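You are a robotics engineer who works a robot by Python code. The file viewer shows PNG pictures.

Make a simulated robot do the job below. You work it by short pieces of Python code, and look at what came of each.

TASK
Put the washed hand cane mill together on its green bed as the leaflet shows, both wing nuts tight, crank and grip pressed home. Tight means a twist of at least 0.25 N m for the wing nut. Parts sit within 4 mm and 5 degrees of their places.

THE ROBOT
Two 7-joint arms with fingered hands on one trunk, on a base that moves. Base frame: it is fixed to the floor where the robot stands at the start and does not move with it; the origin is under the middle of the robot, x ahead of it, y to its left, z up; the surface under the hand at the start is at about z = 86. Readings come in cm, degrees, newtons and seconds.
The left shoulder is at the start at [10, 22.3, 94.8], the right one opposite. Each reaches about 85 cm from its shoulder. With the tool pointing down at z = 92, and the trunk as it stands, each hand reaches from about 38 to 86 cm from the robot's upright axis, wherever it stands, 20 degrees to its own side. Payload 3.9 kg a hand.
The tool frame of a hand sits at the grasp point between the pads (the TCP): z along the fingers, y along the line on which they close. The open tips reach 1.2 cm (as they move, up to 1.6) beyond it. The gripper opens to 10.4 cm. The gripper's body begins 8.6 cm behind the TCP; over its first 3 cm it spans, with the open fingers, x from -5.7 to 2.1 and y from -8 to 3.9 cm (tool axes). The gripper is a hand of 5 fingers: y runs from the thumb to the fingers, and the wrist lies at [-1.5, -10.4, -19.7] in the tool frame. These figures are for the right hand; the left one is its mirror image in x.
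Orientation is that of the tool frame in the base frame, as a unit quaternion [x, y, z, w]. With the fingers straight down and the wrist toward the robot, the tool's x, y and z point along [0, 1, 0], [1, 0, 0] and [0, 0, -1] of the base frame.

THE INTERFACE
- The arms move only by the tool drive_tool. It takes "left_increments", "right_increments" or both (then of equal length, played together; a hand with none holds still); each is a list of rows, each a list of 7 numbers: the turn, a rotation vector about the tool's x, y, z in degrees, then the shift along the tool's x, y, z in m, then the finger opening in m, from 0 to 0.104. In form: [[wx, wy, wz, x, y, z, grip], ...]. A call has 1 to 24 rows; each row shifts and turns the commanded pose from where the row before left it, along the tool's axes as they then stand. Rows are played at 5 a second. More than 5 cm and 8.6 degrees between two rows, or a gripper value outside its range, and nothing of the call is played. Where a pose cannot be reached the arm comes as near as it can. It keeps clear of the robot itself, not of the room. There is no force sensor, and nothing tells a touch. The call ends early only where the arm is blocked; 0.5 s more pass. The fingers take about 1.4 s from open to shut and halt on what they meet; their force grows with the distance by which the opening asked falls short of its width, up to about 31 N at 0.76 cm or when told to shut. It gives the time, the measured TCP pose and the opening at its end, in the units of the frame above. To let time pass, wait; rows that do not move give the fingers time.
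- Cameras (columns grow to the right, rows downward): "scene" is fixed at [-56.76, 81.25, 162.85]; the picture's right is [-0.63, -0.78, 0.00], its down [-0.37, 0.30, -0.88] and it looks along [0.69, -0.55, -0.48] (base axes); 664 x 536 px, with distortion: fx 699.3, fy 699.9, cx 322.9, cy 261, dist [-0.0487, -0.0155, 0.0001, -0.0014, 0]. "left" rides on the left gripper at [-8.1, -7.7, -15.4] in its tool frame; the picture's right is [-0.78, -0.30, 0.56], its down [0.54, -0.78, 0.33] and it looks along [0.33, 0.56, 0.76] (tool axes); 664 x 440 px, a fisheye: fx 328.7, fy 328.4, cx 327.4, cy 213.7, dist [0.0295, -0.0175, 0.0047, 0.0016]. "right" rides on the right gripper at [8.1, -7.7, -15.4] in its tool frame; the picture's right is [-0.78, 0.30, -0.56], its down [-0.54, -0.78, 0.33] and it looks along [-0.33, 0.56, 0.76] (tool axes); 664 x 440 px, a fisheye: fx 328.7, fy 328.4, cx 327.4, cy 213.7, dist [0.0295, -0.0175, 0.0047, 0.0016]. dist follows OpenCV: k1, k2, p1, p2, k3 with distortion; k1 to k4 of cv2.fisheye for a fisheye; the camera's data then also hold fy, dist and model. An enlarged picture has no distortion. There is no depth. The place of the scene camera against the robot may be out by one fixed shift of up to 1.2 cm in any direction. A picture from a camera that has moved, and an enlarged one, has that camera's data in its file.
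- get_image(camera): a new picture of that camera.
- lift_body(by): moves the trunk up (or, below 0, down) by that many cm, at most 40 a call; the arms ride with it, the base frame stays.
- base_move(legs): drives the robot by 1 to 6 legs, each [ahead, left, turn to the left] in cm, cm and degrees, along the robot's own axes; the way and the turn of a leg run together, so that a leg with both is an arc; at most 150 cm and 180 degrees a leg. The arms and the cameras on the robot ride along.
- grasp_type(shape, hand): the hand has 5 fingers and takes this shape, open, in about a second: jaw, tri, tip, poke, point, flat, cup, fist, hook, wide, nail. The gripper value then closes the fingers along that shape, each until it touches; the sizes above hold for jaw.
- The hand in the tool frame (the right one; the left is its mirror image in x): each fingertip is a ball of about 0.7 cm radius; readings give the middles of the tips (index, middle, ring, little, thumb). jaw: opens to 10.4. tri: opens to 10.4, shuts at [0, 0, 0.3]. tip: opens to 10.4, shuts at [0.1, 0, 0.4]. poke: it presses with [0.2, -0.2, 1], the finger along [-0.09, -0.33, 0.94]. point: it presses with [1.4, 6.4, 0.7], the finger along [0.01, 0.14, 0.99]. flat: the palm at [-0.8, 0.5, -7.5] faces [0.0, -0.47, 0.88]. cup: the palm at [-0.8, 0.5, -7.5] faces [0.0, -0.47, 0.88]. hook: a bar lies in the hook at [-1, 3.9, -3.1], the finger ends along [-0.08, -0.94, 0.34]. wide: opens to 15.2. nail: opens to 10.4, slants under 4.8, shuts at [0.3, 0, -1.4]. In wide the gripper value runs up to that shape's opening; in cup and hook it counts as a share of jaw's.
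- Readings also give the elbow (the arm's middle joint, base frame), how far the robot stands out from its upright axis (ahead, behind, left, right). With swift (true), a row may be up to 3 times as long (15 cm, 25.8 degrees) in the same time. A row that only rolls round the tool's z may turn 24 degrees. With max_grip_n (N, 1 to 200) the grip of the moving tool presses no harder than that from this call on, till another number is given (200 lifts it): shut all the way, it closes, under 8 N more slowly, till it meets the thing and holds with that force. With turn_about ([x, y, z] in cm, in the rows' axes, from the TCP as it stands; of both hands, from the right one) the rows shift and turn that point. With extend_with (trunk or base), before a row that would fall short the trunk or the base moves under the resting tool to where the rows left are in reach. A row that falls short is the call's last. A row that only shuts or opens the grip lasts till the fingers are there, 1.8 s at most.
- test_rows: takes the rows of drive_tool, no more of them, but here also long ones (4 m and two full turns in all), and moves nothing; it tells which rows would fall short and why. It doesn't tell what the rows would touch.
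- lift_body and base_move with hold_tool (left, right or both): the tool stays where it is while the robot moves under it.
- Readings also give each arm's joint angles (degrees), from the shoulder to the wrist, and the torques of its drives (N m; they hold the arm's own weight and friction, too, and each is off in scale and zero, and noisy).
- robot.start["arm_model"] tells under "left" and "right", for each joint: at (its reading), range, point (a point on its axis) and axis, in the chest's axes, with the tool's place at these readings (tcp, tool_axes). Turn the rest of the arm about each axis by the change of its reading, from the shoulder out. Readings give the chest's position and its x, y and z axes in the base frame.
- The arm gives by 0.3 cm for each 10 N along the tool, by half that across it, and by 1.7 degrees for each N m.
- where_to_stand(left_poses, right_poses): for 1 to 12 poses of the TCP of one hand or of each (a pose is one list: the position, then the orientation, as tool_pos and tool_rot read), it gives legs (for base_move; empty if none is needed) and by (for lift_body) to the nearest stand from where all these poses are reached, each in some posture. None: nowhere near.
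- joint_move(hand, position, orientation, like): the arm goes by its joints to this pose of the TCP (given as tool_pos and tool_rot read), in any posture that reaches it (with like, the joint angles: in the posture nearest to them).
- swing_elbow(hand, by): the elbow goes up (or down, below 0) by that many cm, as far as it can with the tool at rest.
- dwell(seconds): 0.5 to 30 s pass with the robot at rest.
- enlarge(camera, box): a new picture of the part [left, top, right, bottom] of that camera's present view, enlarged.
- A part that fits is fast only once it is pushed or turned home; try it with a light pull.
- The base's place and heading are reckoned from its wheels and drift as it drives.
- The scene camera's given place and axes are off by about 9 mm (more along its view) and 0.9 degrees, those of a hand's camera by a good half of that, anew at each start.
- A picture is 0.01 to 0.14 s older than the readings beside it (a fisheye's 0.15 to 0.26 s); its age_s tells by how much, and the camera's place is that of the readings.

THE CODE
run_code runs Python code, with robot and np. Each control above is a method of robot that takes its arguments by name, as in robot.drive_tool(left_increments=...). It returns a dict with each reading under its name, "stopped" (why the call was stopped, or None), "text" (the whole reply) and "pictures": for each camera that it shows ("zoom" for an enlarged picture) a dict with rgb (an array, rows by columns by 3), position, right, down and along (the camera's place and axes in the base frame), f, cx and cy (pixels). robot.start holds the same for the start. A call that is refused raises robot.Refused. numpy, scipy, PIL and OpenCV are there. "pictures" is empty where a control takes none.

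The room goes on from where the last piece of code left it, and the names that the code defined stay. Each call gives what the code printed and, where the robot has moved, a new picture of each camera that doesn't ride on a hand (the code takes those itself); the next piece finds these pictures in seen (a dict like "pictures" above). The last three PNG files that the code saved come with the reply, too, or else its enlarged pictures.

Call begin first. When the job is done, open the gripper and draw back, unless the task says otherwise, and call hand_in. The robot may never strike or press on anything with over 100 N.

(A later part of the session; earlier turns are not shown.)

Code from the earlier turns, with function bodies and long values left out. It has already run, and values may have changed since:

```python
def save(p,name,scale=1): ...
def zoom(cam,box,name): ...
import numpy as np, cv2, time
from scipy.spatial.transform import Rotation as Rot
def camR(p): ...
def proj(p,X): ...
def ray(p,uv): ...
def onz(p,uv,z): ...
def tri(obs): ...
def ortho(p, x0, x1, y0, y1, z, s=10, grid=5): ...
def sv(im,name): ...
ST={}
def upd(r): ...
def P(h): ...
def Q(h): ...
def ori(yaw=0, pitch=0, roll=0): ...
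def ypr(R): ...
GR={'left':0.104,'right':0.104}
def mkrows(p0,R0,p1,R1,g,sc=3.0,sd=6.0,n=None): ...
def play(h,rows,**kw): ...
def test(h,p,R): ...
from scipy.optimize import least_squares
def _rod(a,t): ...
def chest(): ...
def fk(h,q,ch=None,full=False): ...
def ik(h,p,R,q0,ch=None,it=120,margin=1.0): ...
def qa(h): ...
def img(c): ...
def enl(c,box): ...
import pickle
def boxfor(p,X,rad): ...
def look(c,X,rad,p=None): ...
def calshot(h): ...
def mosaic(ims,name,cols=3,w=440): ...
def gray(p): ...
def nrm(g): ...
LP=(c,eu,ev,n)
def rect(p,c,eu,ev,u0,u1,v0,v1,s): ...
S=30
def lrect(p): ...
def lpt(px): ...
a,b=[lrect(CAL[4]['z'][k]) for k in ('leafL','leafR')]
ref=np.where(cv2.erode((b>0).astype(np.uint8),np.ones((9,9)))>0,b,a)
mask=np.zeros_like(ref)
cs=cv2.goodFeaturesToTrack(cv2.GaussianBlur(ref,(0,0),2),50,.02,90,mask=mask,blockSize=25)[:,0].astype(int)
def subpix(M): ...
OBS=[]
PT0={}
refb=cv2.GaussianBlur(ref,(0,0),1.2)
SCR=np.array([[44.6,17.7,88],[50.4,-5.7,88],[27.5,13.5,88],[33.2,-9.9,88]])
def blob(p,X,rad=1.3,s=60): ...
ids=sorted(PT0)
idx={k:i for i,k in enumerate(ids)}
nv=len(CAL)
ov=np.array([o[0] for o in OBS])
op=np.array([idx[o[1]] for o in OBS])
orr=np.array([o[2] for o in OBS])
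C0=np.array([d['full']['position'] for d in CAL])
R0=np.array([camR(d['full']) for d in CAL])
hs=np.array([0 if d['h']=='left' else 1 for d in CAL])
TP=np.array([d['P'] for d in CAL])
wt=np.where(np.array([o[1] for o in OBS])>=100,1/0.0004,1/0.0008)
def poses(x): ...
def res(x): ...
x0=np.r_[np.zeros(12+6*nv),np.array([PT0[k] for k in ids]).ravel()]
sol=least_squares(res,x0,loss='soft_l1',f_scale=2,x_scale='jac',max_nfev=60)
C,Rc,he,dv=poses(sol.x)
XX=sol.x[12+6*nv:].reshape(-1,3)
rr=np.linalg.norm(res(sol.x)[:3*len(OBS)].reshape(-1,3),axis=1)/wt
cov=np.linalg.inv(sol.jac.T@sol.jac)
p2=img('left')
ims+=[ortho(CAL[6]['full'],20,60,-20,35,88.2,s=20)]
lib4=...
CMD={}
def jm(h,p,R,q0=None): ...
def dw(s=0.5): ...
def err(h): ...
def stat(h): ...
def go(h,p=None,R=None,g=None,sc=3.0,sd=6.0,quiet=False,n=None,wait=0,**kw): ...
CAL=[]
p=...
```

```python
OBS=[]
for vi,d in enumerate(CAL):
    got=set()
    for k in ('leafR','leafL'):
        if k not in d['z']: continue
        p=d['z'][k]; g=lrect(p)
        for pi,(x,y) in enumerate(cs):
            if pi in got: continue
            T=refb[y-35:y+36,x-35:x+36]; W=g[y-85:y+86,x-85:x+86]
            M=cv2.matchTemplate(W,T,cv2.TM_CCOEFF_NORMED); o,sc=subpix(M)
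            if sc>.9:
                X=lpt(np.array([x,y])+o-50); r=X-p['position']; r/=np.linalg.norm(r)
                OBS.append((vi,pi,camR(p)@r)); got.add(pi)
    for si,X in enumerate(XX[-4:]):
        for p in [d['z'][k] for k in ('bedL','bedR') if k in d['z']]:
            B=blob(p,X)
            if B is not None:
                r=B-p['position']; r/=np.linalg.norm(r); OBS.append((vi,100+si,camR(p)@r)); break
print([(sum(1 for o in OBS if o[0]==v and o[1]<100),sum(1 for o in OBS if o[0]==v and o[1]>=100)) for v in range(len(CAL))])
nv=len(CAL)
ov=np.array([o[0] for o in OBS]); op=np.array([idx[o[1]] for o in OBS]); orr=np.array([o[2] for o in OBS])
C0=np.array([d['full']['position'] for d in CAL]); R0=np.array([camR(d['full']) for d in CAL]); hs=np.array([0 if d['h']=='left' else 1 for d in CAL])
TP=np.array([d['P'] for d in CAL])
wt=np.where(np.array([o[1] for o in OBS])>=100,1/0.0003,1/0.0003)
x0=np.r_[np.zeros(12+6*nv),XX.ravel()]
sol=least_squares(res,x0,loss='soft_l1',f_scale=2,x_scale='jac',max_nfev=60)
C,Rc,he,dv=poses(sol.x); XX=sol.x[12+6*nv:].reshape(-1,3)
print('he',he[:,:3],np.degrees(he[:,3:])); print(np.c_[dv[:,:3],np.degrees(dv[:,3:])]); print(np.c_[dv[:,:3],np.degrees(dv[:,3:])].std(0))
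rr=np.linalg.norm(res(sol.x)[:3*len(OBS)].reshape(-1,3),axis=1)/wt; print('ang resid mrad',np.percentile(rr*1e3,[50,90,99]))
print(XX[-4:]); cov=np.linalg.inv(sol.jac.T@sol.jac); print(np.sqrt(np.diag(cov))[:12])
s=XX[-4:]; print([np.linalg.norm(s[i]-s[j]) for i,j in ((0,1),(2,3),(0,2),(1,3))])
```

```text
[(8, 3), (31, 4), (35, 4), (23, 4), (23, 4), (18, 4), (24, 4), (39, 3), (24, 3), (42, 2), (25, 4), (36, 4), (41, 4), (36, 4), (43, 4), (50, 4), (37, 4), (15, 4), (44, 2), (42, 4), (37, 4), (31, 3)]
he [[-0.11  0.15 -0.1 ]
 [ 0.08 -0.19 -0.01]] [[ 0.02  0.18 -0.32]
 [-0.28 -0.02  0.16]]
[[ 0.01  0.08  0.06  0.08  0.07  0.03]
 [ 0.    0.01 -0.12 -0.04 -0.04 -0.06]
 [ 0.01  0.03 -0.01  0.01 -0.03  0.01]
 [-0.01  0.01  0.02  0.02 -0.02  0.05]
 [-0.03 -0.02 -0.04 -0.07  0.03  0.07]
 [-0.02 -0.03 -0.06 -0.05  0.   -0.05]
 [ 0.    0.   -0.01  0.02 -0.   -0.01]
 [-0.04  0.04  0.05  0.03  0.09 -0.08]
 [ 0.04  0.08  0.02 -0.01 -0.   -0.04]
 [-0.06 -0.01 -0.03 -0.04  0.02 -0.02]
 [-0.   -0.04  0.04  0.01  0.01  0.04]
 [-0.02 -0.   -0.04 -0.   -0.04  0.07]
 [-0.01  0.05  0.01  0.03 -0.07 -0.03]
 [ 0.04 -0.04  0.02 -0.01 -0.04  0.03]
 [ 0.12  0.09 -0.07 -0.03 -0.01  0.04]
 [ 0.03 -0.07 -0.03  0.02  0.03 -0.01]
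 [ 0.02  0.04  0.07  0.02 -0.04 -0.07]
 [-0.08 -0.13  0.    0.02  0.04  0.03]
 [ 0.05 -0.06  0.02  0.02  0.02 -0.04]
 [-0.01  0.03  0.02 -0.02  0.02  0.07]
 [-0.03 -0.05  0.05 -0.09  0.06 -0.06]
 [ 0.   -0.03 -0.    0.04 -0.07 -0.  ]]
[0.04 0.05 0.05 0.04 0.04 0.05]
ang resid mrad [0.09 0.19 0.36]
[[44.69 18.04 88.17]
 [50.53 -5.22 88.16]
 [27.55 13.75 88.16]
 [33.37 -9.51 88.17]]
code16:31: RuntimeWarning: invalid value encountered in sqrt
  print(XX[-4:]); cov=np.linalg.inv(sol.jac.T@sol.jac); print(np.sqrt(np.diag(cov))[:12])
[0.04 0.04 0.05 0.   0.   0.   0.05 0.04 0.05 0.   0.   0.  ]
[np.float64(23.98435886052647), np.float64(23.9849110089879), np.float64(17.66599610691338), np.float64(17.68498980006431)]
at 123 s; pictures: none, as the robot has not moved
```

```python
HE={'left':he[0].copy(),'right':he[1].copy()}
lib5='''
from scipy.ndimage import map_coordinates, gaussian_filter
def fixp(p,h):
    if h not in HE or p.get('fixed'): return p
    q=dict(p); R=camR(p); q['position']=np.asarray(p['position'])+R.T@HE[h][:3]; R=Rot.from_rotvec(HE[h][3:]).as_matrix()@R
    q['right'],q['down'],q['along']=R; q['fixed']=True; q['h']=h; return q
def setpose(p,C,R):
    q=dict(p); q['position']=np.array(C); q['right'],q['down'],q['along']=R; q['fixed']=True; return q
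def img(c): return fixp(robot.get_image(camera=c)['pictures'][c],c)
def enl(c,box): return fixp(robot.enlarge(camera=c,box=[int(b) for b in box])['pictures']['zoom'],c)
def smooth(p):
    if '_s' not in p: p['_s']=cv2.GaussianBlur(p['rgb'].astype(np.float32),(0,0),.8)
    return p['_s']
def samp(p,uv):
    S=smooth(p); sh=uv.shape[:-1]; u=uv.reshape(-1,2)
    return np.stack([map_coordinates(S[...,k],[u[:,1],u[:,0]],order=1,cval=np.nan) for k in range(3)],-1).reshape(sh+(3,))
def edges(p,X,T,w,minstr=3.0,chan=None):
    # X 3D points on a curve, T tangents; search +-w cm (as seen) along the picture normal
    uv=proj(p,X); t=proj(p,X+.01*T)-uv; t/=np.linalg.norm(t,axis=1,keepdims=True)+1e-12; n=np.stack([t[:,1],-t[:,0]],1)
    ppc=p['f']/np.maximum((X-p['position'])@camR(p)[2],1) if p.get('model')!='fisheye' else p['f']/np.linalg.norm(X-p['position'],axis=1)
    W=max(2.5,float(np.median(ppc))*w); s=np.arange(-W,W+.01,.5)
    pr=np.mean([samp(p,uv[:,None]+n[:,None]*s[None,:,None]+t[:,None]*k) for k in (-1.5,0,1.5)],0)
    d=pr[:,2:]-pr[:,:-2]
    g=np.linalg.norm(d,axis=2) if chan is None else d@np.asarray(chan,float)
    ok=np.isfinite(g).all(1); g=np.nan_to_num(g); i=g.argmax(1); ok&=(i>0)&(i<g.shape[1]-1)&(g.max(1)>minstr)
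    i=np.clip(i,1,g.shape[1]-2); a=np.arange(len(i)); den=g[a,i-1]-2*g[a,i]+g[a,i+1]
    off=s[i+1]+.5*(g[a,i-1]-g[a,i+1])/(2*np.where(abs(den)<1e-9,-1,den))
    return uv+n*off[:,None],n,ok,ppc
def circ(c,r,t,ax=None):
    if ax is None: e1,e2=np.array([1.,0,0]),np.array([0,1.,0])
    else:
        ax=np.asarray(ax,float)/np.linalg.norm(ax); e1=np.cross([0,1,0],ax); e1/=np.linalg.norm(e1); e2=np.cross(ax,e1)
    return np.asarray(c,float)+r*(np.outer(np.cos(t),e1)+np.outer(np.sin(t),e2)), np.outer(-np.sin(t),e1)+np.outer(np.cos(t),e2)
def fitcirc(views,c,r,free='xyzr',ws=(.25,.15,.08,.06),N=72,side=None,verbose=True,chan=None,ax=None):
    x=np.r_[np.asarray(c,float),r]; m=np.array([k in free for k in 'xyzr']); t=np.arange(N)*2*np.pi/N
    for w in ws:
        D=[]
        for p in views:
            X,T=circ(x[:3],x[3],t,ax); e,n,ok,ppc=edges(p,X,T,w,chan=chan)
            if side is not None:
                d=(x[:3]-p['position'])[:2]; d/=np.linalg.norm(d); cs_=((X-x[:3])[:,:2]@d)/x[3]
                ok&=(cs_*np.sign(side)>abs(side)-1)
            if ok.sum()>5: D.append((p,t[ok],e[ok],n[ok],ppc[ok]))
        if not D: print('no edges'); return x
        def f(y):
            xx=x.copy(); xx[m]=y
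            return np.concatenate([((proj(p,circ(xx[:3],xx[3],tt,ax)[0])-e)*n).sum(1)/ppc for p,tt,e,n,ppc in D])
        s=least_squares(f,x[m],loss='cauchy',f_scale=w/5); x[m]=s.x
    if verbose: print('circle',np.round(x,3).tolist(),'inl %.2f'%((abs(s.fun)<.03).sum()/N/len(views)),'med %.3f'%np.median(abs(s.fun)))
    return x
def draw(p,curves,col=(255,0,255)):
    im=np.ascontiguousarray(p['rgb'].astype(np.uint8).copy())
    for k,cv in enumerate(curves):
        uv=proj(p,np.asarray(cv,float))
        if len(uv)==1: cv2.drawMarker(im,tuple(int(a) for a in np.round(uv[0])),col,cv2.MARKER_CROSS,12,1)
        else: cv2.polylines(im,[np.round(np.clip(uv,-5000,5000)*16).astype(np.int32)],False,col,1,cv2.LINE_AA,4)
    return im
def cc(x,r=None,ax=None):
    return circ(x[:3],x[3] if r is None else r,np.linspace(0,2*np.pi,49),ax)[0]
def vview(p,X,rad,size=440,up=(0,0,1)):
    # virtual upright pinhole view aimed at X
    X=np.asarray(X,float); a=X-p['position']; D=np.linalg.norm(a); a/=D
    r=np.cross(a,up); r/=np.linalg.norm(r); d=np.cross(a,r)
    q={'position':p['position'],'right':r,'down':d,'along':a,'f':size/2*D/rad,'cx':size/2,'cy':size/2,'fixed':True}
    U,V=np.meshgrid(np.arange(size),np.arange(size)); uv=proj(p,p['position']+ray(q,np.stack([U,V],-1))*D).astype(np.float32)
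    q['rgb']=cv2.remap(p['rgb'].astype(np.uint8),uv[...,0],uv[...,1],cv2.INTER_CUBIC); return q
def bright(im,g=.7): return (255*(np.asarray(im)/255.)**g).astype(np.uint8)
'''
open('lib5.py','w').write(lib5); exec(lib5)
for vi,d in enumerate(CAL):
    d['full']=setpose(d['full'],C[vi],Rc[vi])
    for k in d['z']: d['z'][k]=setpose(d['z'][k],C[vi],Rc[vi])
SCR=XX[-4:].copy(); LEAF=XX[:-4].copy()
BC=SCR.mean(0); BYAW=14.06; BR=Rot.from_euler('z',BYAW,degrees=True)
def b2w(a,b,z): return np.r_[BC[:2]+BR.apply([a,b,0])[:2],z]
def w2b(X): return np.r_[BR.inv().apply(np.r_[np.asarray(X)[:2]-BC[:2],0])[:2],X[2]]
BV=[d['z'][k] for d in CAL for k in ('bedL','bedR') if k in d['z']]
def inview(p,X,m=20):
    uv=proj(p,np.asarray(X,float)); H,W=p['rgb'].shape[:2]; return m<uv[0]<W-m and m<uv[1]<H-m
ims=[]
for X in ([42.9,7.6,89.5],[37,13.5,102],[41.5,-5,102],[31,0,90]):
    vs=[p for p in BV if inview(p,X,40)]
    vs=sorted(vs,key=lambda p:(p['position']-X)[2]/np.linalg.norm(p['position']-X))[:3]
    for p in vs: ims.append(bright(draw(vview(p,X,5,400),[[X]])))
mosaic(ims,'m.png',3,400)
```

```text
at 123 s; pictures: m.png
```

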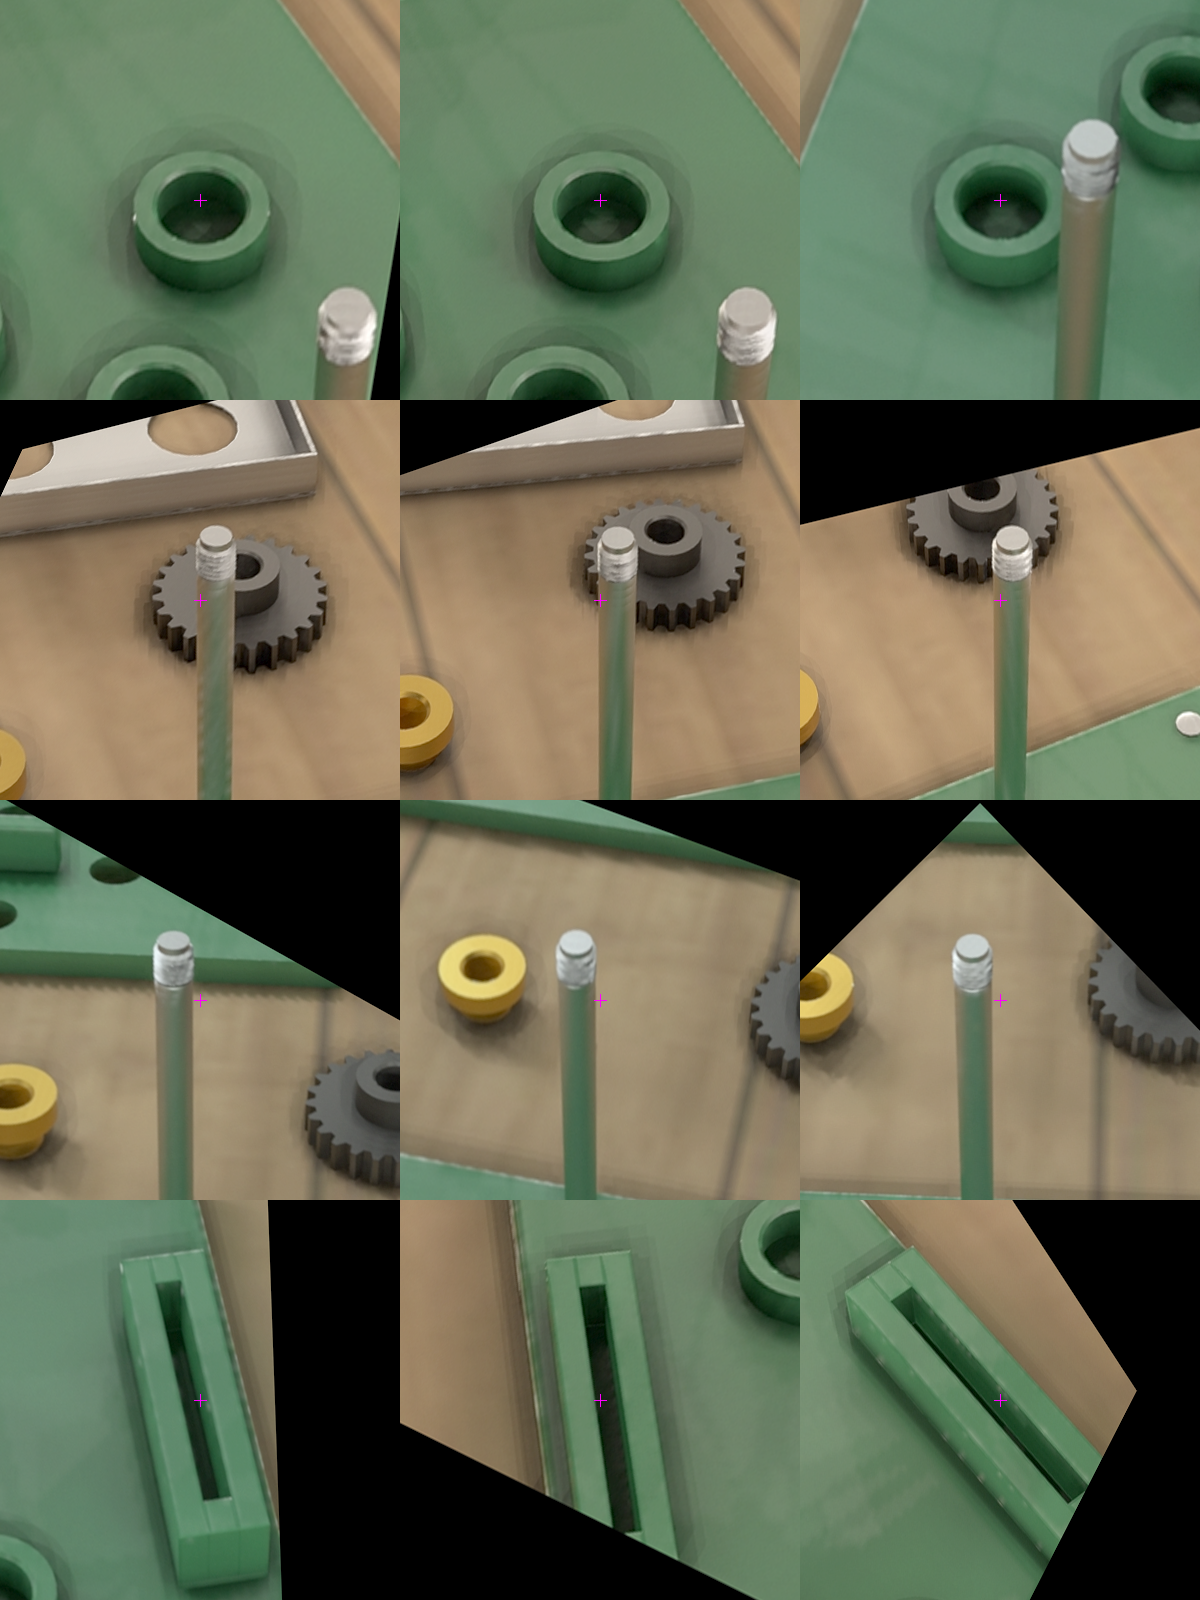

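```python
ALLV=[z for d in CAL for z in d['z'].values()]
def vs_(X,m=50,V=None): return [p for p in (V or ALLV) if inview(p,X,m)]
BOSS={}
for k,X in (('far',[42.85,7.65,89.35]),('near',[35.65,5.85,89.35]),('drive',[40.5,1.9,89.35])):
    x=fitcirc(vs_(X,V=BV),X,1.7,side=1.2); print(k,w2b(x[:3])); x2=fitcirc(vs_(X,V=BV),x[:3],1.15,ws=(.15,.08,.05)); BOSS[k]=x[:3]
STUD={}
for k,b in (('L',10),('R',-10)):
    X=b2w(0,b,104.0); x=fitcirc(vs_(X,V=BV),X,.4,ws=(.2,.1,.05,.04),N=36,side=1.2); print(k,w2b(x[:3])); STUD[k]=x[:3]
for nm,X,r in (('bushL',[30.3,21.9,87.8],1.6),('bushR',[51.7,-15.4,87.8],1.6),('gearLhub',[39.1,30.1,88.3],1.2),('gearRhub',[38.6,-20,88.3],1.2)):
    v=vs_(X,V=BV); print(nm,len(v)); x=fitcirc(v,X,r,ws=(.4,.25,.15,.08,.05),side=1.2); x2=fitcirc(v,x[:3],.68,ws=(.2,.1,.05),side=-1.2)
ims=[bright(ortho(p,26,36,-6,6,90.0,s=50,grid=1)) for p in vs_([31,2,90],100,BV)[:6]]
mosaic(ims,'m.png',3,500)
```

```text
circle [42.905, 7.501, 89.416, 1.698] inl 0.43 med 0.005
far [ 4.54  2.2  89.42]
circle [42.905, 7.505, 89.316, 1.127] inl 0.88 med 0.007
circle [35.732, 5.703, 89.427, 1.698] inl 0.44 med 0.005
near [-2.85  2.2  89.43]
circle [35.735, 5.708, 89.323, 1.127] inl 0.89 med 0.007
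circle [40.457, 2.047, 89.425, 1.698] inl 0.43 med 0.005
drive [ 0.84 -2.5  89.43]
circle [40.46, 2.052, 89.325, 1.126] inl 0.91 med 0.007
circle [36.568, 13.896, 104.086, 0.347] inl 0.07 med 0.015
L [ -0.05   9.94 104.09]
circle [41.463, -5.392, 103.485, 0.463] inl 0.07 med 0.020
R [  0.01  -9.96 103.48]
bushL 16
circle [30.294, 21.862, 88.108, 1.653] inl 0.39 med 0.005
circle [30.293, 21.864, 87.93, 0.715] inl 0.33 med 0.009
bushR 6
circle [51.677, -15.756, 87.9, 1.323] inl 0.12 med 0.027
circle [52.073, -15.646, 88.079, 0.836] inl 0.33 med 0.007
gearLhub 3
circle [39.182, 30.252, 88.46, 1.147] inl 0.15 med 0.024
circle [39.243, 31.213, 87.988, 1.003] inl 0.08 med 0.045
gearRhub 3
circle [39.219, -20.308, 87.665, 1.531] inl 0.09 med 0.027
circle [39.485, -20.37, 88.42, 1.341] inl 0.31 med 0.002
at 123 s; pictures: m.png
```

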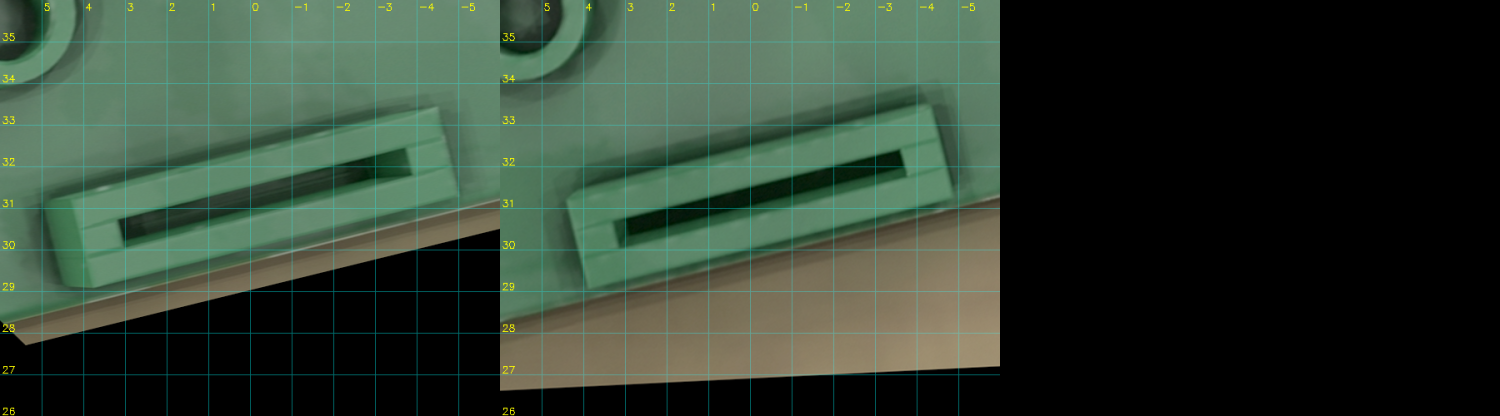

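```python
SV=[]
def shot(h,tg,store=None):
    p=img(h); d={'h':h,'P':P(h),'Q':Q(h),'full':p,'z':{}}
    for k,(X,rad) in tg.items():
        if not inview(p,X,15): continue
        z=look(h,X,rad,p)
        if z is not None: d['z'][k]=z
    if store is not None: store.append(d)
    return d
TR={'r1':([70,0,97],9),'r2':([72.5,-8,97],10),'r3':([74,-16,97],9),'sp':([76,-26,95],10),'fp':([79,-36,92],8),'top':([56,-30,87],14),'g2':([39,-20,87],6),'grip':([39,-35,88],8),'crank':([53,-48,88],9),'wn':([56,-12,87],8),'b':([70,-39,87],5)}
for p,R_ in [([52,-12,118],ori(20)),([62,-22,120],ori(35)),([66,-35,120],ori(10)),([58,-50,116],ori(0)),([45,-50,112],ori(10)),([48,-35,112],ori(0))]:
    s=test('right',p,R_).split('\n')[0]
    if 'every row' not in s: print(s); continue
    go('right',p,R_,wait=.6); shot('right',TR,SV)
mosaic([d['full']['rgb'] for d in SV],'m.png',3,500)
```

```text
R t125 [ 51.86 -11.94 117.86] ypr [19.8  0.1 -0.3] g 10.37 e [-0.14  0.06 -0.14] [-0.3 -0.2 -0.2] q [117  38 -88  95  88 -77  40]
R t127 [ 61.91 -21.9  120.24] ypr [35.  -0.2 -0.1] g 10.37 e [-0.09  0.1   0.24] [-0.2  0.1 -0. ] q [112  35 -82  58 100 -78  -9]
R t129 [ 65.83 -34.91 120.15] ypr [10.1  0.1 -0.1] g 10.37 e [-0.17  0.09  0.15] [-0.1 -0.1  0.1] q [115  35 -87  42  92 -77  -3]
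R t132 [ 58.05 -49.72 115.88] ypr [-0.1 -0.   0. ] g 10.37 e [ 0.05  0.28 -0.12] [ 0.   0.  -0.1] q [113  59 -87  59  88 -76   0]
R t134 [ 45.29 -50.34 111.99] ypr [10.1  0.1 -0.1] g 10.37 e [ 0.29 -0.34 -0.01] [-0.1 -0.1  0.1] q [110  83 -82  89  94 -78  -3]
R t137 [ 48.05 -35.1  112.17] ypr [ 0.2  0.2 -0.3] g 10.37 e [ 0.05 -0.1   0.17] [-0.3 -0.2  0.2] q [115  71 -89 107  81 -79  37]
at 137 s; pictures: scene, m.png
```

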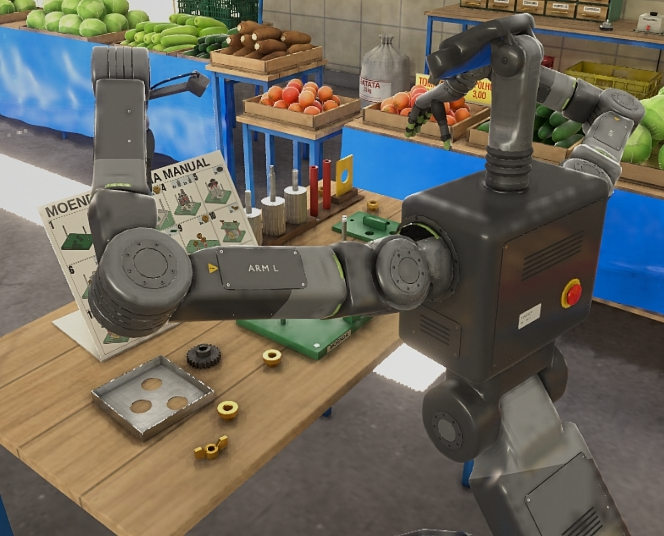

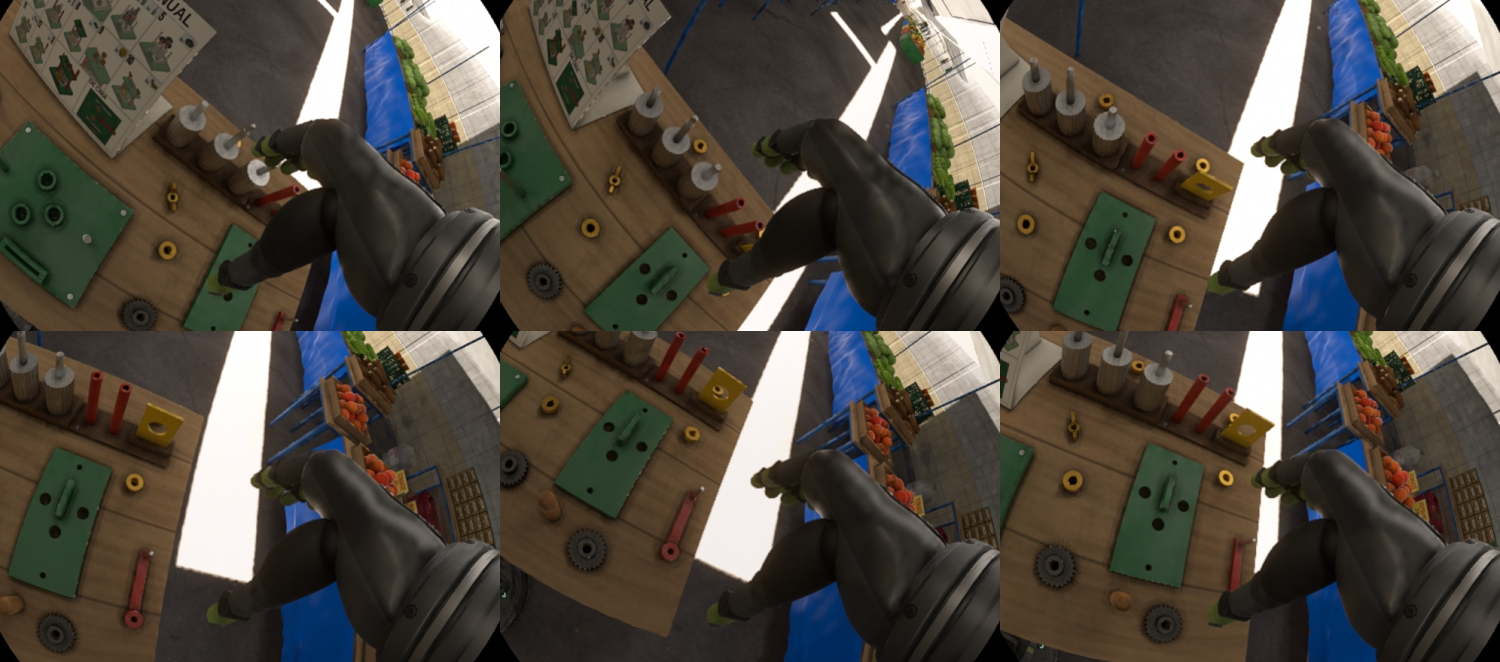

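```python
ims=[]
for vi,k,rad in [(2,'r2',10),(5,'r2',10),(5,'r1',10),(5,'sp',10),(3,'fp',8),(3,'crank',9),(4,'crank',9),(0,'grip',8),(4,'grip',8)]:
    if k in SV[vi]['z']: ims.append(bright(vview(SV[vi]['z'][k],TR[k][0],rad,500)['rgb']))
mosaic(ims,'m.png',3,500)
```

```text
at 137 s; pictures: m.png
```

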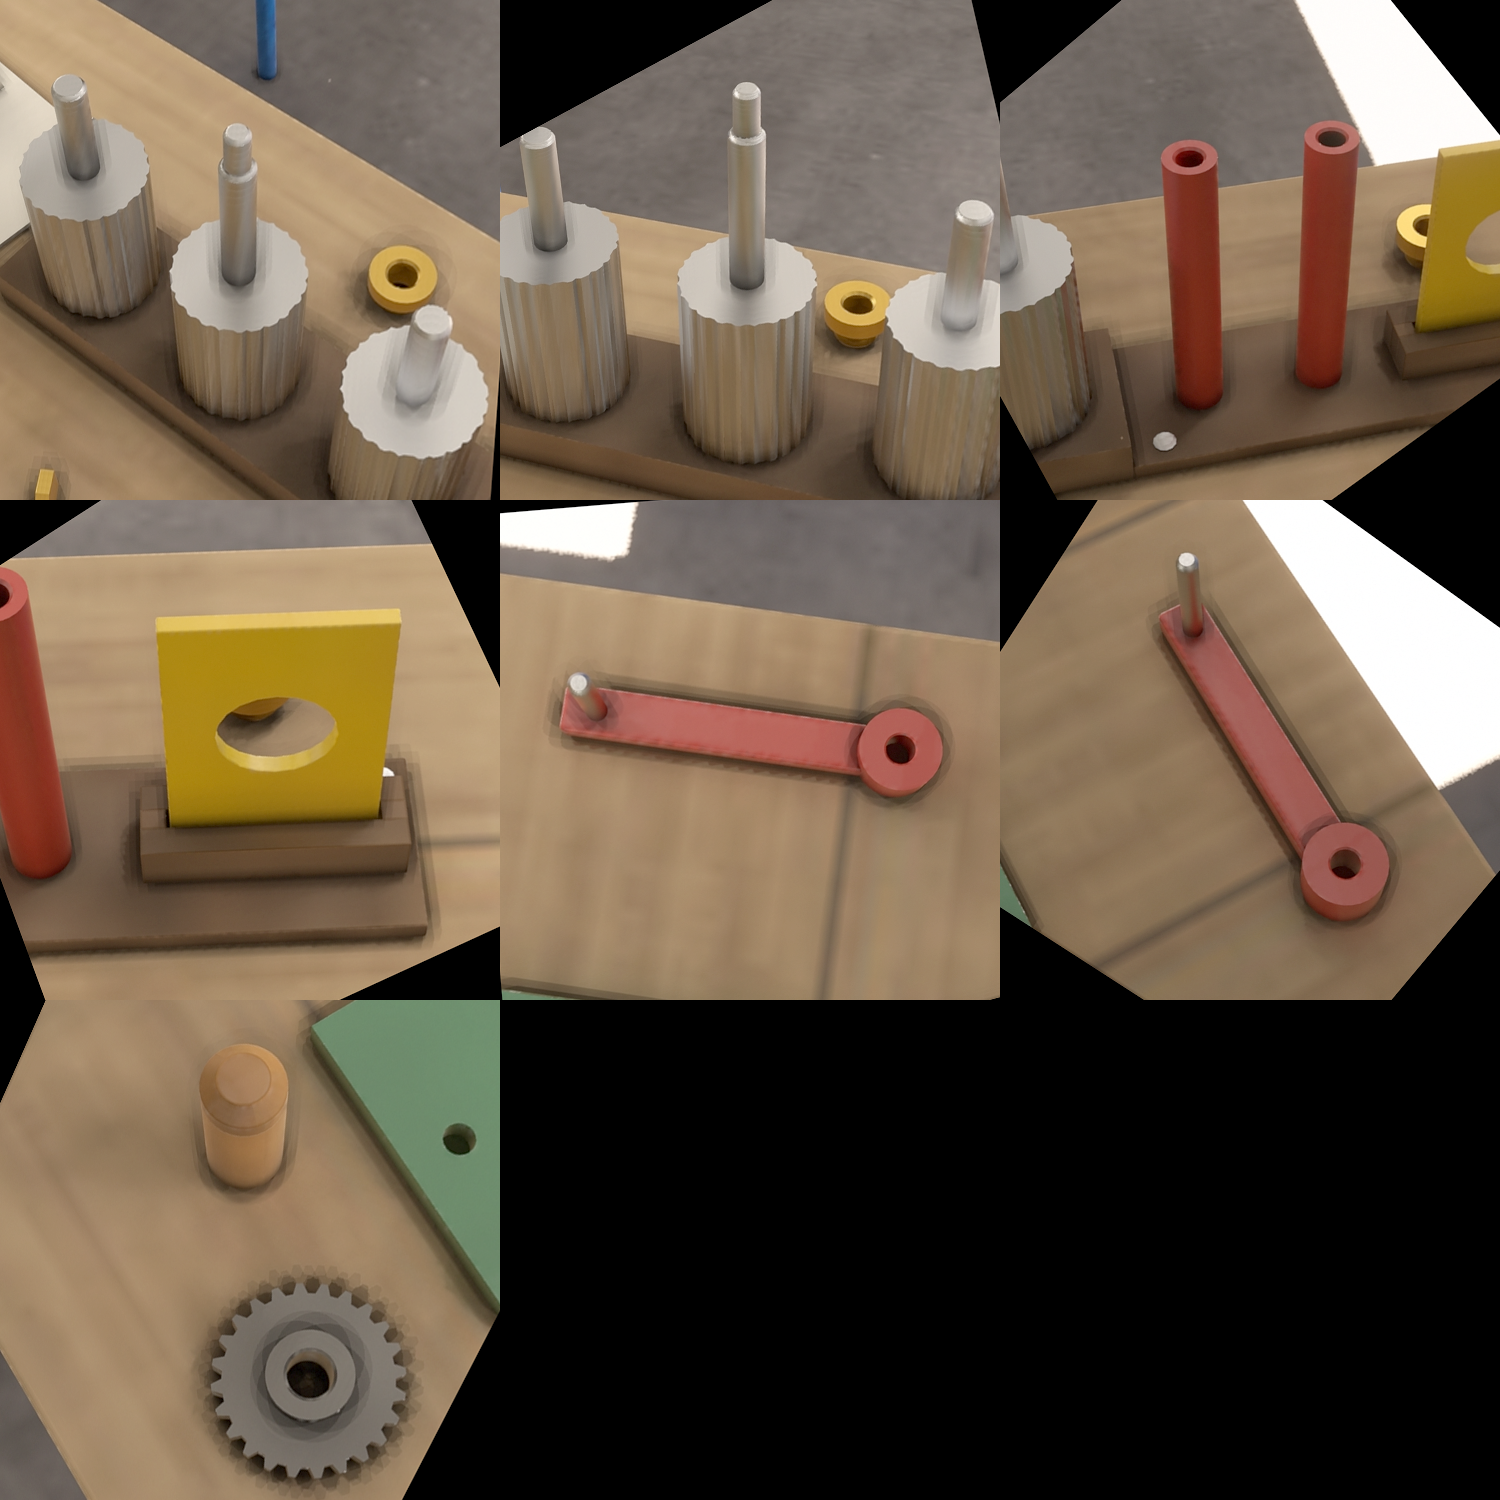

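```python
go('right',[48,-15,114],ori(20),quiet=True)
go('left',[40,28,112],ori(-60),quiet=True)
def grip(h,g,force=None,n=1):
    GR[h]=g; kw={} if force is None else {'max_grip_n':force}
    r=upd(robot.drive_tool(**{h+'_increments':[[0,0,0,0,0,0,float(g)]]*n},**kw)); return r
def shape(h,s):
    r=upd(robot.grasp_type(shape=s,hand=h)); GR[h]=.104; return r
TIPS={}; ims=[]
for s in ('jaw','tri','tip','nail'):
    shape('right',s)
    for g in (.104,.07,.05,.033,.02,.012,0):
        grip('right',g); dw(); TIPS[s,g]=np.array(ST['right_fingertips']); print(s,g,ST['right_grip_width'],ST['right_fingertips'])
        if g==.033:
            z=look('right',P('right')+[0,0,2],7); ims.append(bright(z['rgb']))
            z=look('left',P('right')+[0,0,6],12); ims.append(bright(vview(z,P('right')+[0,0,6],12)['rgb']))
mosaic(ims[0::2]+ims[1::2],'m.png',4,380)
```

```text
jaw 0.104 10.37 [[0.58, 5.79, 0.4], [-1.05, 5.95, 0.39], [-2.8, 5.89, 0.0], [-4.28, 5.79, -1.88], [-0.01, -5.92, 0.25]]
jaw 0.07 7.17 [[0.63, 4.17, 0.49], [-1.08, 4.22, 0.44], [-2.68, 4.3, -0.03], [-4.42, 4.43, -1.29], [0.02, -4.3, 0.36]]
jaw 0.05 4.96 [[0.63, 3.2, 0.39], [-1.05, 3.23, 0.42], [-2.71, 3.25, -0.06], [-4.22, 3.52, -1.28], [-0.07, -3.27, 0.3]]
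jaw 0.033 3.14 [[0.63, 2.4, 0.49], [-1.15, 2.35, 0.36], [-2.67, 2.42, 0.04], [-4.3, 2.72, -1.16], [0.01, -2.39, 0.25]]
Traceback (most recent call last):
  File "code21", line 16, in <module>
    z=look('left',P('right')+[0,0,6],12); ims.append(bright(vview(z,P('right')+[0,0,6],12)['rgb']))
                                                            ~~~~~^^^^^^^^^^^^^^^^^^^^^^^^^
TypeError: 'NoneType' object is not subscriptable
at 149 s; pictures: scene, 446_zoom.png
```

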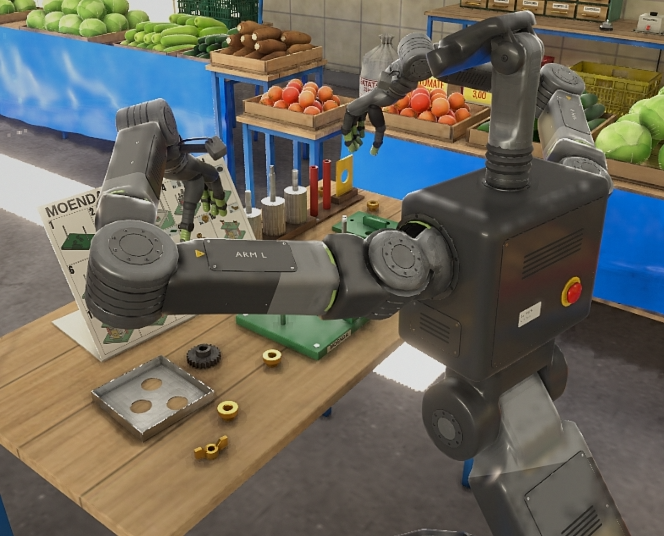

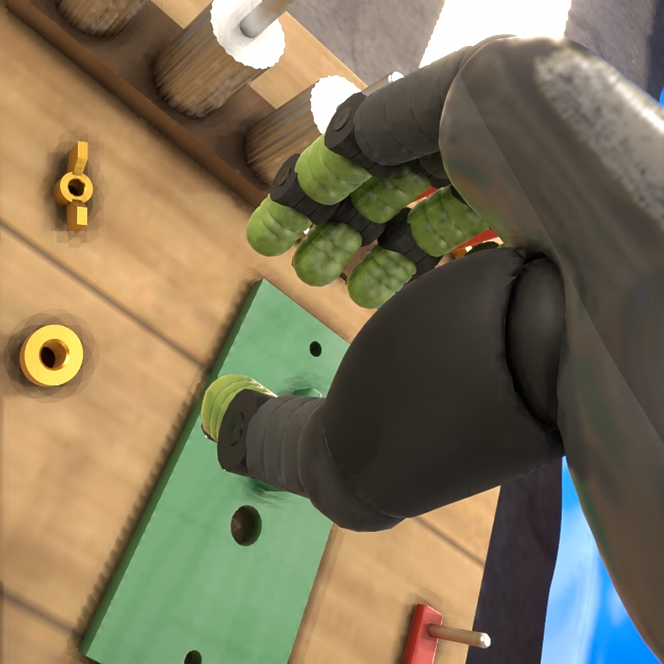

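```python
ims=[]
for s in ('jaw','tri','tip','nail'):
    shape('right',s)
    for g in (.07,.05,.033,.02,.012,0):
        grip('right',g); dw(); TIPS[s,g]=np.array(ST['right_fingertips']); print(s,g,ST['right_grip_width'],np.round(TIPS[s,g],1).tolist())
        if g==.033:
            z=look('right',P('right')+[0,0,2],7); ims.append(bright(z['rgb']))
            z=look('scene',P('right')+[0,0,5],10); ims.append(bright(vview(z,P('right')+[0,0,5],10)['rgb']))
mosaic(ims[0::2]+ims[1::2],'m.png',4,380)
```

```text
jaw 0.07 6.78 [[0.6, 4.2, 0.5], [-1.0, 4.2, 0.4], [-2.8, 4.2, 0.0], [-4.3, 4.5, -1.3], [0.0, -4.3, 0.2]]
jaw 0.05 4.96 [[0.6, 3.2, 0.4], [-1.1, 3.2, 0.5], [-2.7, 3.3, -0.0], [-4.3, 3.4, -1.2], [0.0, -3.2, 0.4]]
jaw 0.033 3.15 [[0.6, 2.4, 0.4], [-1.1, 2.4, 0.4], [-2.7, 2.3, -0.0], [-4.3, 2.6, -1.2], [0.0, -2.4, 0.3]]
jaw 0.02 1.99 [[0.6, 1.7, 0.4], [-1.1, 1.7, 0.4], [-2.8, 1.8, 0.0], [-4.3, 2.0, -1.2], [-0.1, -1.9, 0.3]]
jaw 0.012 1.32 [[0.6, 1.3, 0.4], [-1.1, 1.3, 0.4], [-2.7, 1.3, -0.1], [-4.2, 1.6, -1.2], [0.1, -1.4, 0.3]]
jaw 0 0.0 [[0.7, 0.5, 0.3], [-1.2, 0.1, 0.3], [-2.7, 0.4, -0.0], [-4.2, 0.5, -1.2], [-0.0, 0.4, -0.1]]
tri 0.07 6.83 [[0.9, 4.2, 0.4], [-0.9, 4.2, 0.4], [-2.4, -0.8, -5.5], [-3.6, -0.9, -6.2], [0.0, -4.3, 0.3]]
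tri 0.05 4.87 [[0.9, 3.2, 0.4], [-0.9, 3.2, 0.5], [-2.4, -0.8, -5.5], [-3.8, -0.8, -6.2], [-0.0, -3.3, 0.3]]
tri 0.033 3.31 [[0.9, 2.4, 0.4], [-0.9, 2.4, 0.4], [-2.4, -0.8, -5.5], [-3.6, -0.8, -6.1], [0.0, -2.5, 0.3]]
tri 0.02 1.94 [[0.9, 1.8, 0.4], [-0.9, 1.7, 0.4], [-2.5, -0.7, -5.6], [-3.8, -0.9, -6.2], [-0.1, -1.8, 0.3]]
tri 0.012 1.11 [[0.8, 1.2, 0.4], [-0.9, 1.4, 0.3], [-2.5, -0.7, -5.6], [-3.8, -0.9, -6.2], [-0.1, -1.4, 0.4]]
tri 0 0.0 [[1.1, 0.0, 0.3], [-1.0, 0.3, 0.2], [-2.4, -0.7, -6.3], [-3.6, -0.6, -6.9], [0.0, 0.3, 0.0]]
tip 0.07 6.86 [[-0.0, 4.2, 0.4], [-0.9, -0.4, -4.7], [-2.5, -0.8, -5.5], [-3.6, -0.8, -6.1], [0.0, -4.3, 0.3]]
tip 0.05 4.86 [[-0.0, 3.2, 0.4], [-0.9, -0.4, -4.7], [-2.5, -0.8, -5.5], [-3.6, -0.8, -6.1], [0.0, -3.3, 0.3]]
tip 0.033 3.02 [[-0.0, 2.3, 0.4], [-0.9, -0.4, -4.7], [-2.5, -0.8, -5.5], [-3.6, -0.8, -6.1], [0.0, -2.4, 0.3]]
tip 0.02 1.75 [[0.1, 1.6, 0.4], [-0.8, -0.4, -4.7], [-2.6, -0.6, -5.5], [-3.7, -0.8, -6.1], [0.0, -1.7, 0.3]]
tip 0.012 0.98 [[0.1, 1.4, 0.3], [-0.8, -0.4, -4.7], [-2.6, -0.6, -5.5], [-3.7, -0.8, -6.1], [-0.1, -1.4, 0.3]]
tip 0 0.0 [[0.2, 0.3, 0.4], [-1.0, -0.4, -5.5], [-2.4, -0.7, -6.2], [-3.5, -0.8, -6.8], [-0.5, -0.1, 0.1]]
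nail 0.07 7.05 [[0.0, 4.2, 0.3], [-0.9, -0.4, -4.7], [-2.5, -0.8, -5.6], [-3.6, -0.8, -6.2], [0.0, -4.3, 0.1]]
nail 0.05 4.98 [[0.1, 3.2, -1.2], [-1.0, -0.5, -4.7], [-2.5, -0.7, -5.5], [-3.6, -0.8, -6.2], [0.0, -3.3, -1.3]]
nail 0.033 3.33 [[0.2, 2.4, -1.4], [-1.0, -0.5, -4.7], [-2.5, -0.7, -5.5], [-3.6, -0.8, -6.2], [0.1, -2.4, -1.5]]
nail 0.02 2.0 [[0.3, 1.7, -1.4], [-1.0, -0.4, -4.7], [-2.6, -0.7, -5.4], [-3.6, -0.8, -6.2], [0.2, -1.8, -1.6]]
nail 0.012 1.09 [[0.2, 1.4, -1.4], [-0.9, -0.3, -4.7], [-2.4, -0.6, -5.6], [-3.6, -0.9, -6.0], [0.3, -1.4, -1.5]]
nail 0 0.0 [[0.5, 0.3, -1.4], [-0.8, -0.3, -5.3], [-2.4, -0.7, -6.0], [-3.6, -0.8, -6.7], [0.2, -0.6, -1.6]]
at 196 s; pictures: scene, m.png
```

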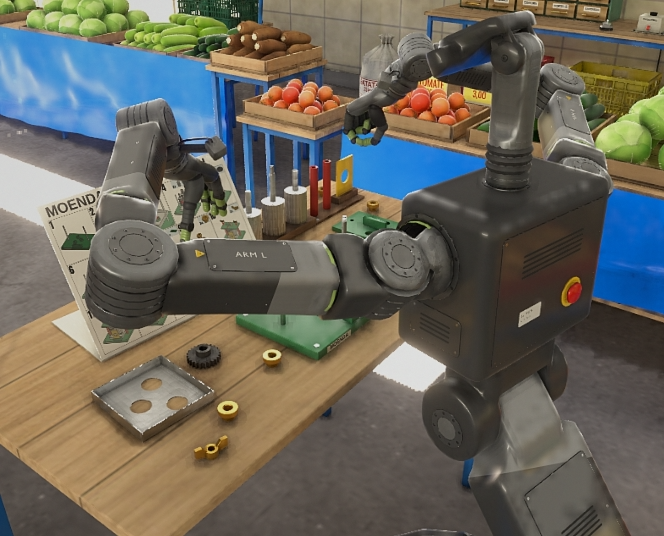

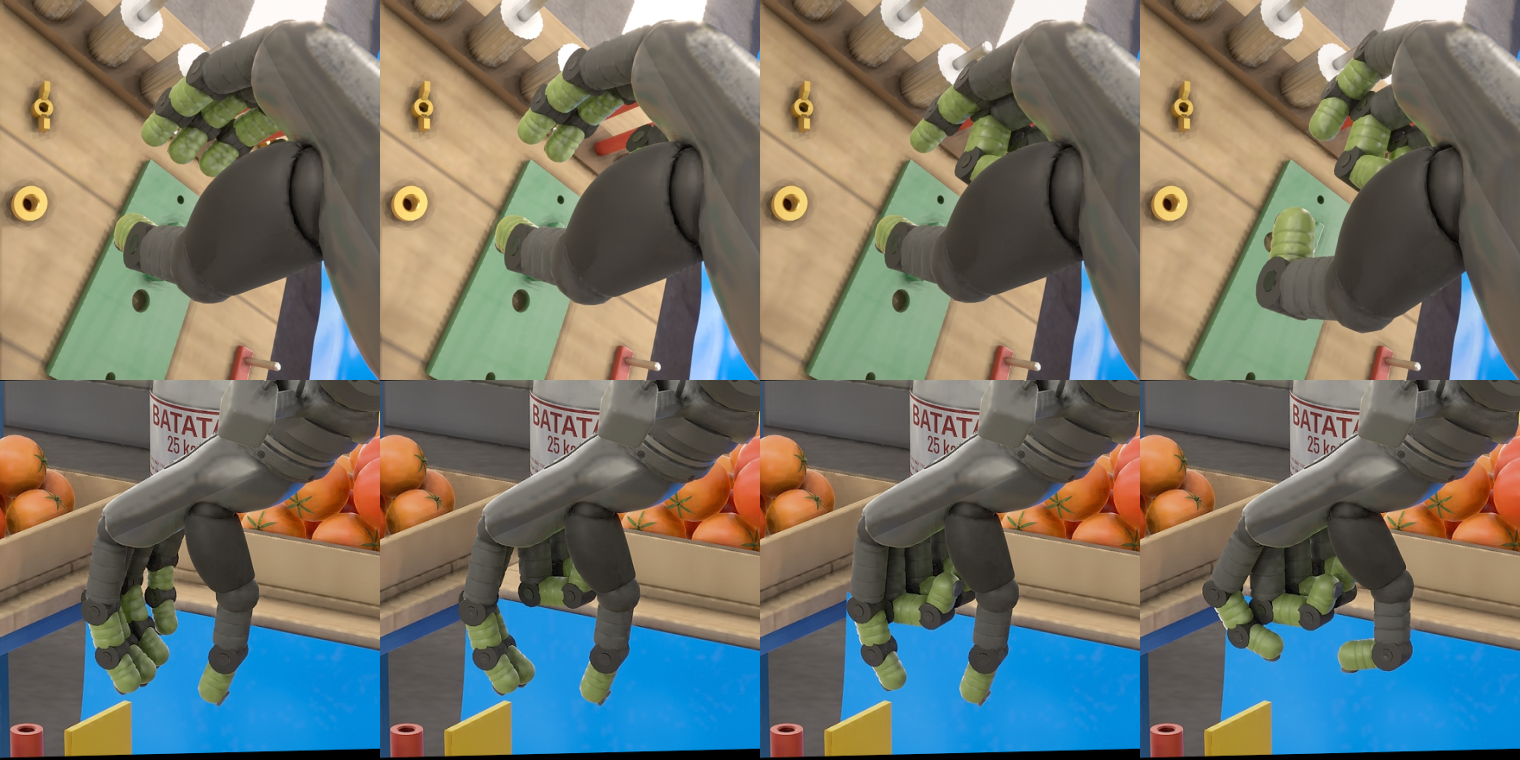

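```python
shape('right','tri'); grip('right',.06)
go('right',[48,-25,116],ori(30),quiet=True)
shape('left','tri'); grip('left',.06)
TL={'tray':([34,44,87],11),'gL':([39,30,87],5),'bL1':([30.3,21.9,87],4),'bL2':([22.5,37,87],4),'wnL':([16,45,87],5)}
SL=[]
for p,R_ in [([36,46,112],ori(-30)),([33,55,110],ori(-20)),([28,50,108],ori(-60)),([36,42,108],ori(0))]:
    s=test('left',p,R_).split('\n')[0]
    if 'every row' not in s: print(s); continue
    go('left',p,R_,wait=.6); shot('left',TL,SL)
mosaic([d['full']['rgb'] for d in SL],'m.png',2,500)
mosaic([bright(ortho(d['z']['tray'],23,45,33,55,86.1,s=30,grid=2)) for d in SL if 'tray' in d['z']],'m2.png',2,660)
```

```text
L t205 [ 35.9   46.16 112.09] ypr [-29.8   0.1  -0.2] g 5.83 e [-0.1   0.16  0.09] [-0.3 -0.   0.2] q [ 135   95 -100  103  106  -87  -17]
L t207 [ 33.13  54.92 109.97] ypr [-20.1   0.2  -0.1] g 5.83 e [ 0.13 -0.08 -0.03] [-0.2 -0.1 -0.1] q [134 102 -99  96 100 -88 -23]
L t209 [ 27.92  50.09 107.87] ypr [-59.9   0.3   0.1] g 5.83 e [-0.08  0.09 -0.13] [-0.2 -0.2  0.1] q [ 132  104 -100   97  119 -100  -55]
L t212 [ 36.19  41.92 108.09] ypr [-0.   0.2  0.1] g 5.83 e [ 0.19 -0.08  0.09] [ 0.1 -0.2  0. ] q [ 129   98 -102  124   83  -80   27]
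at 212 s; pictures: scene, m.png, m2.png
```

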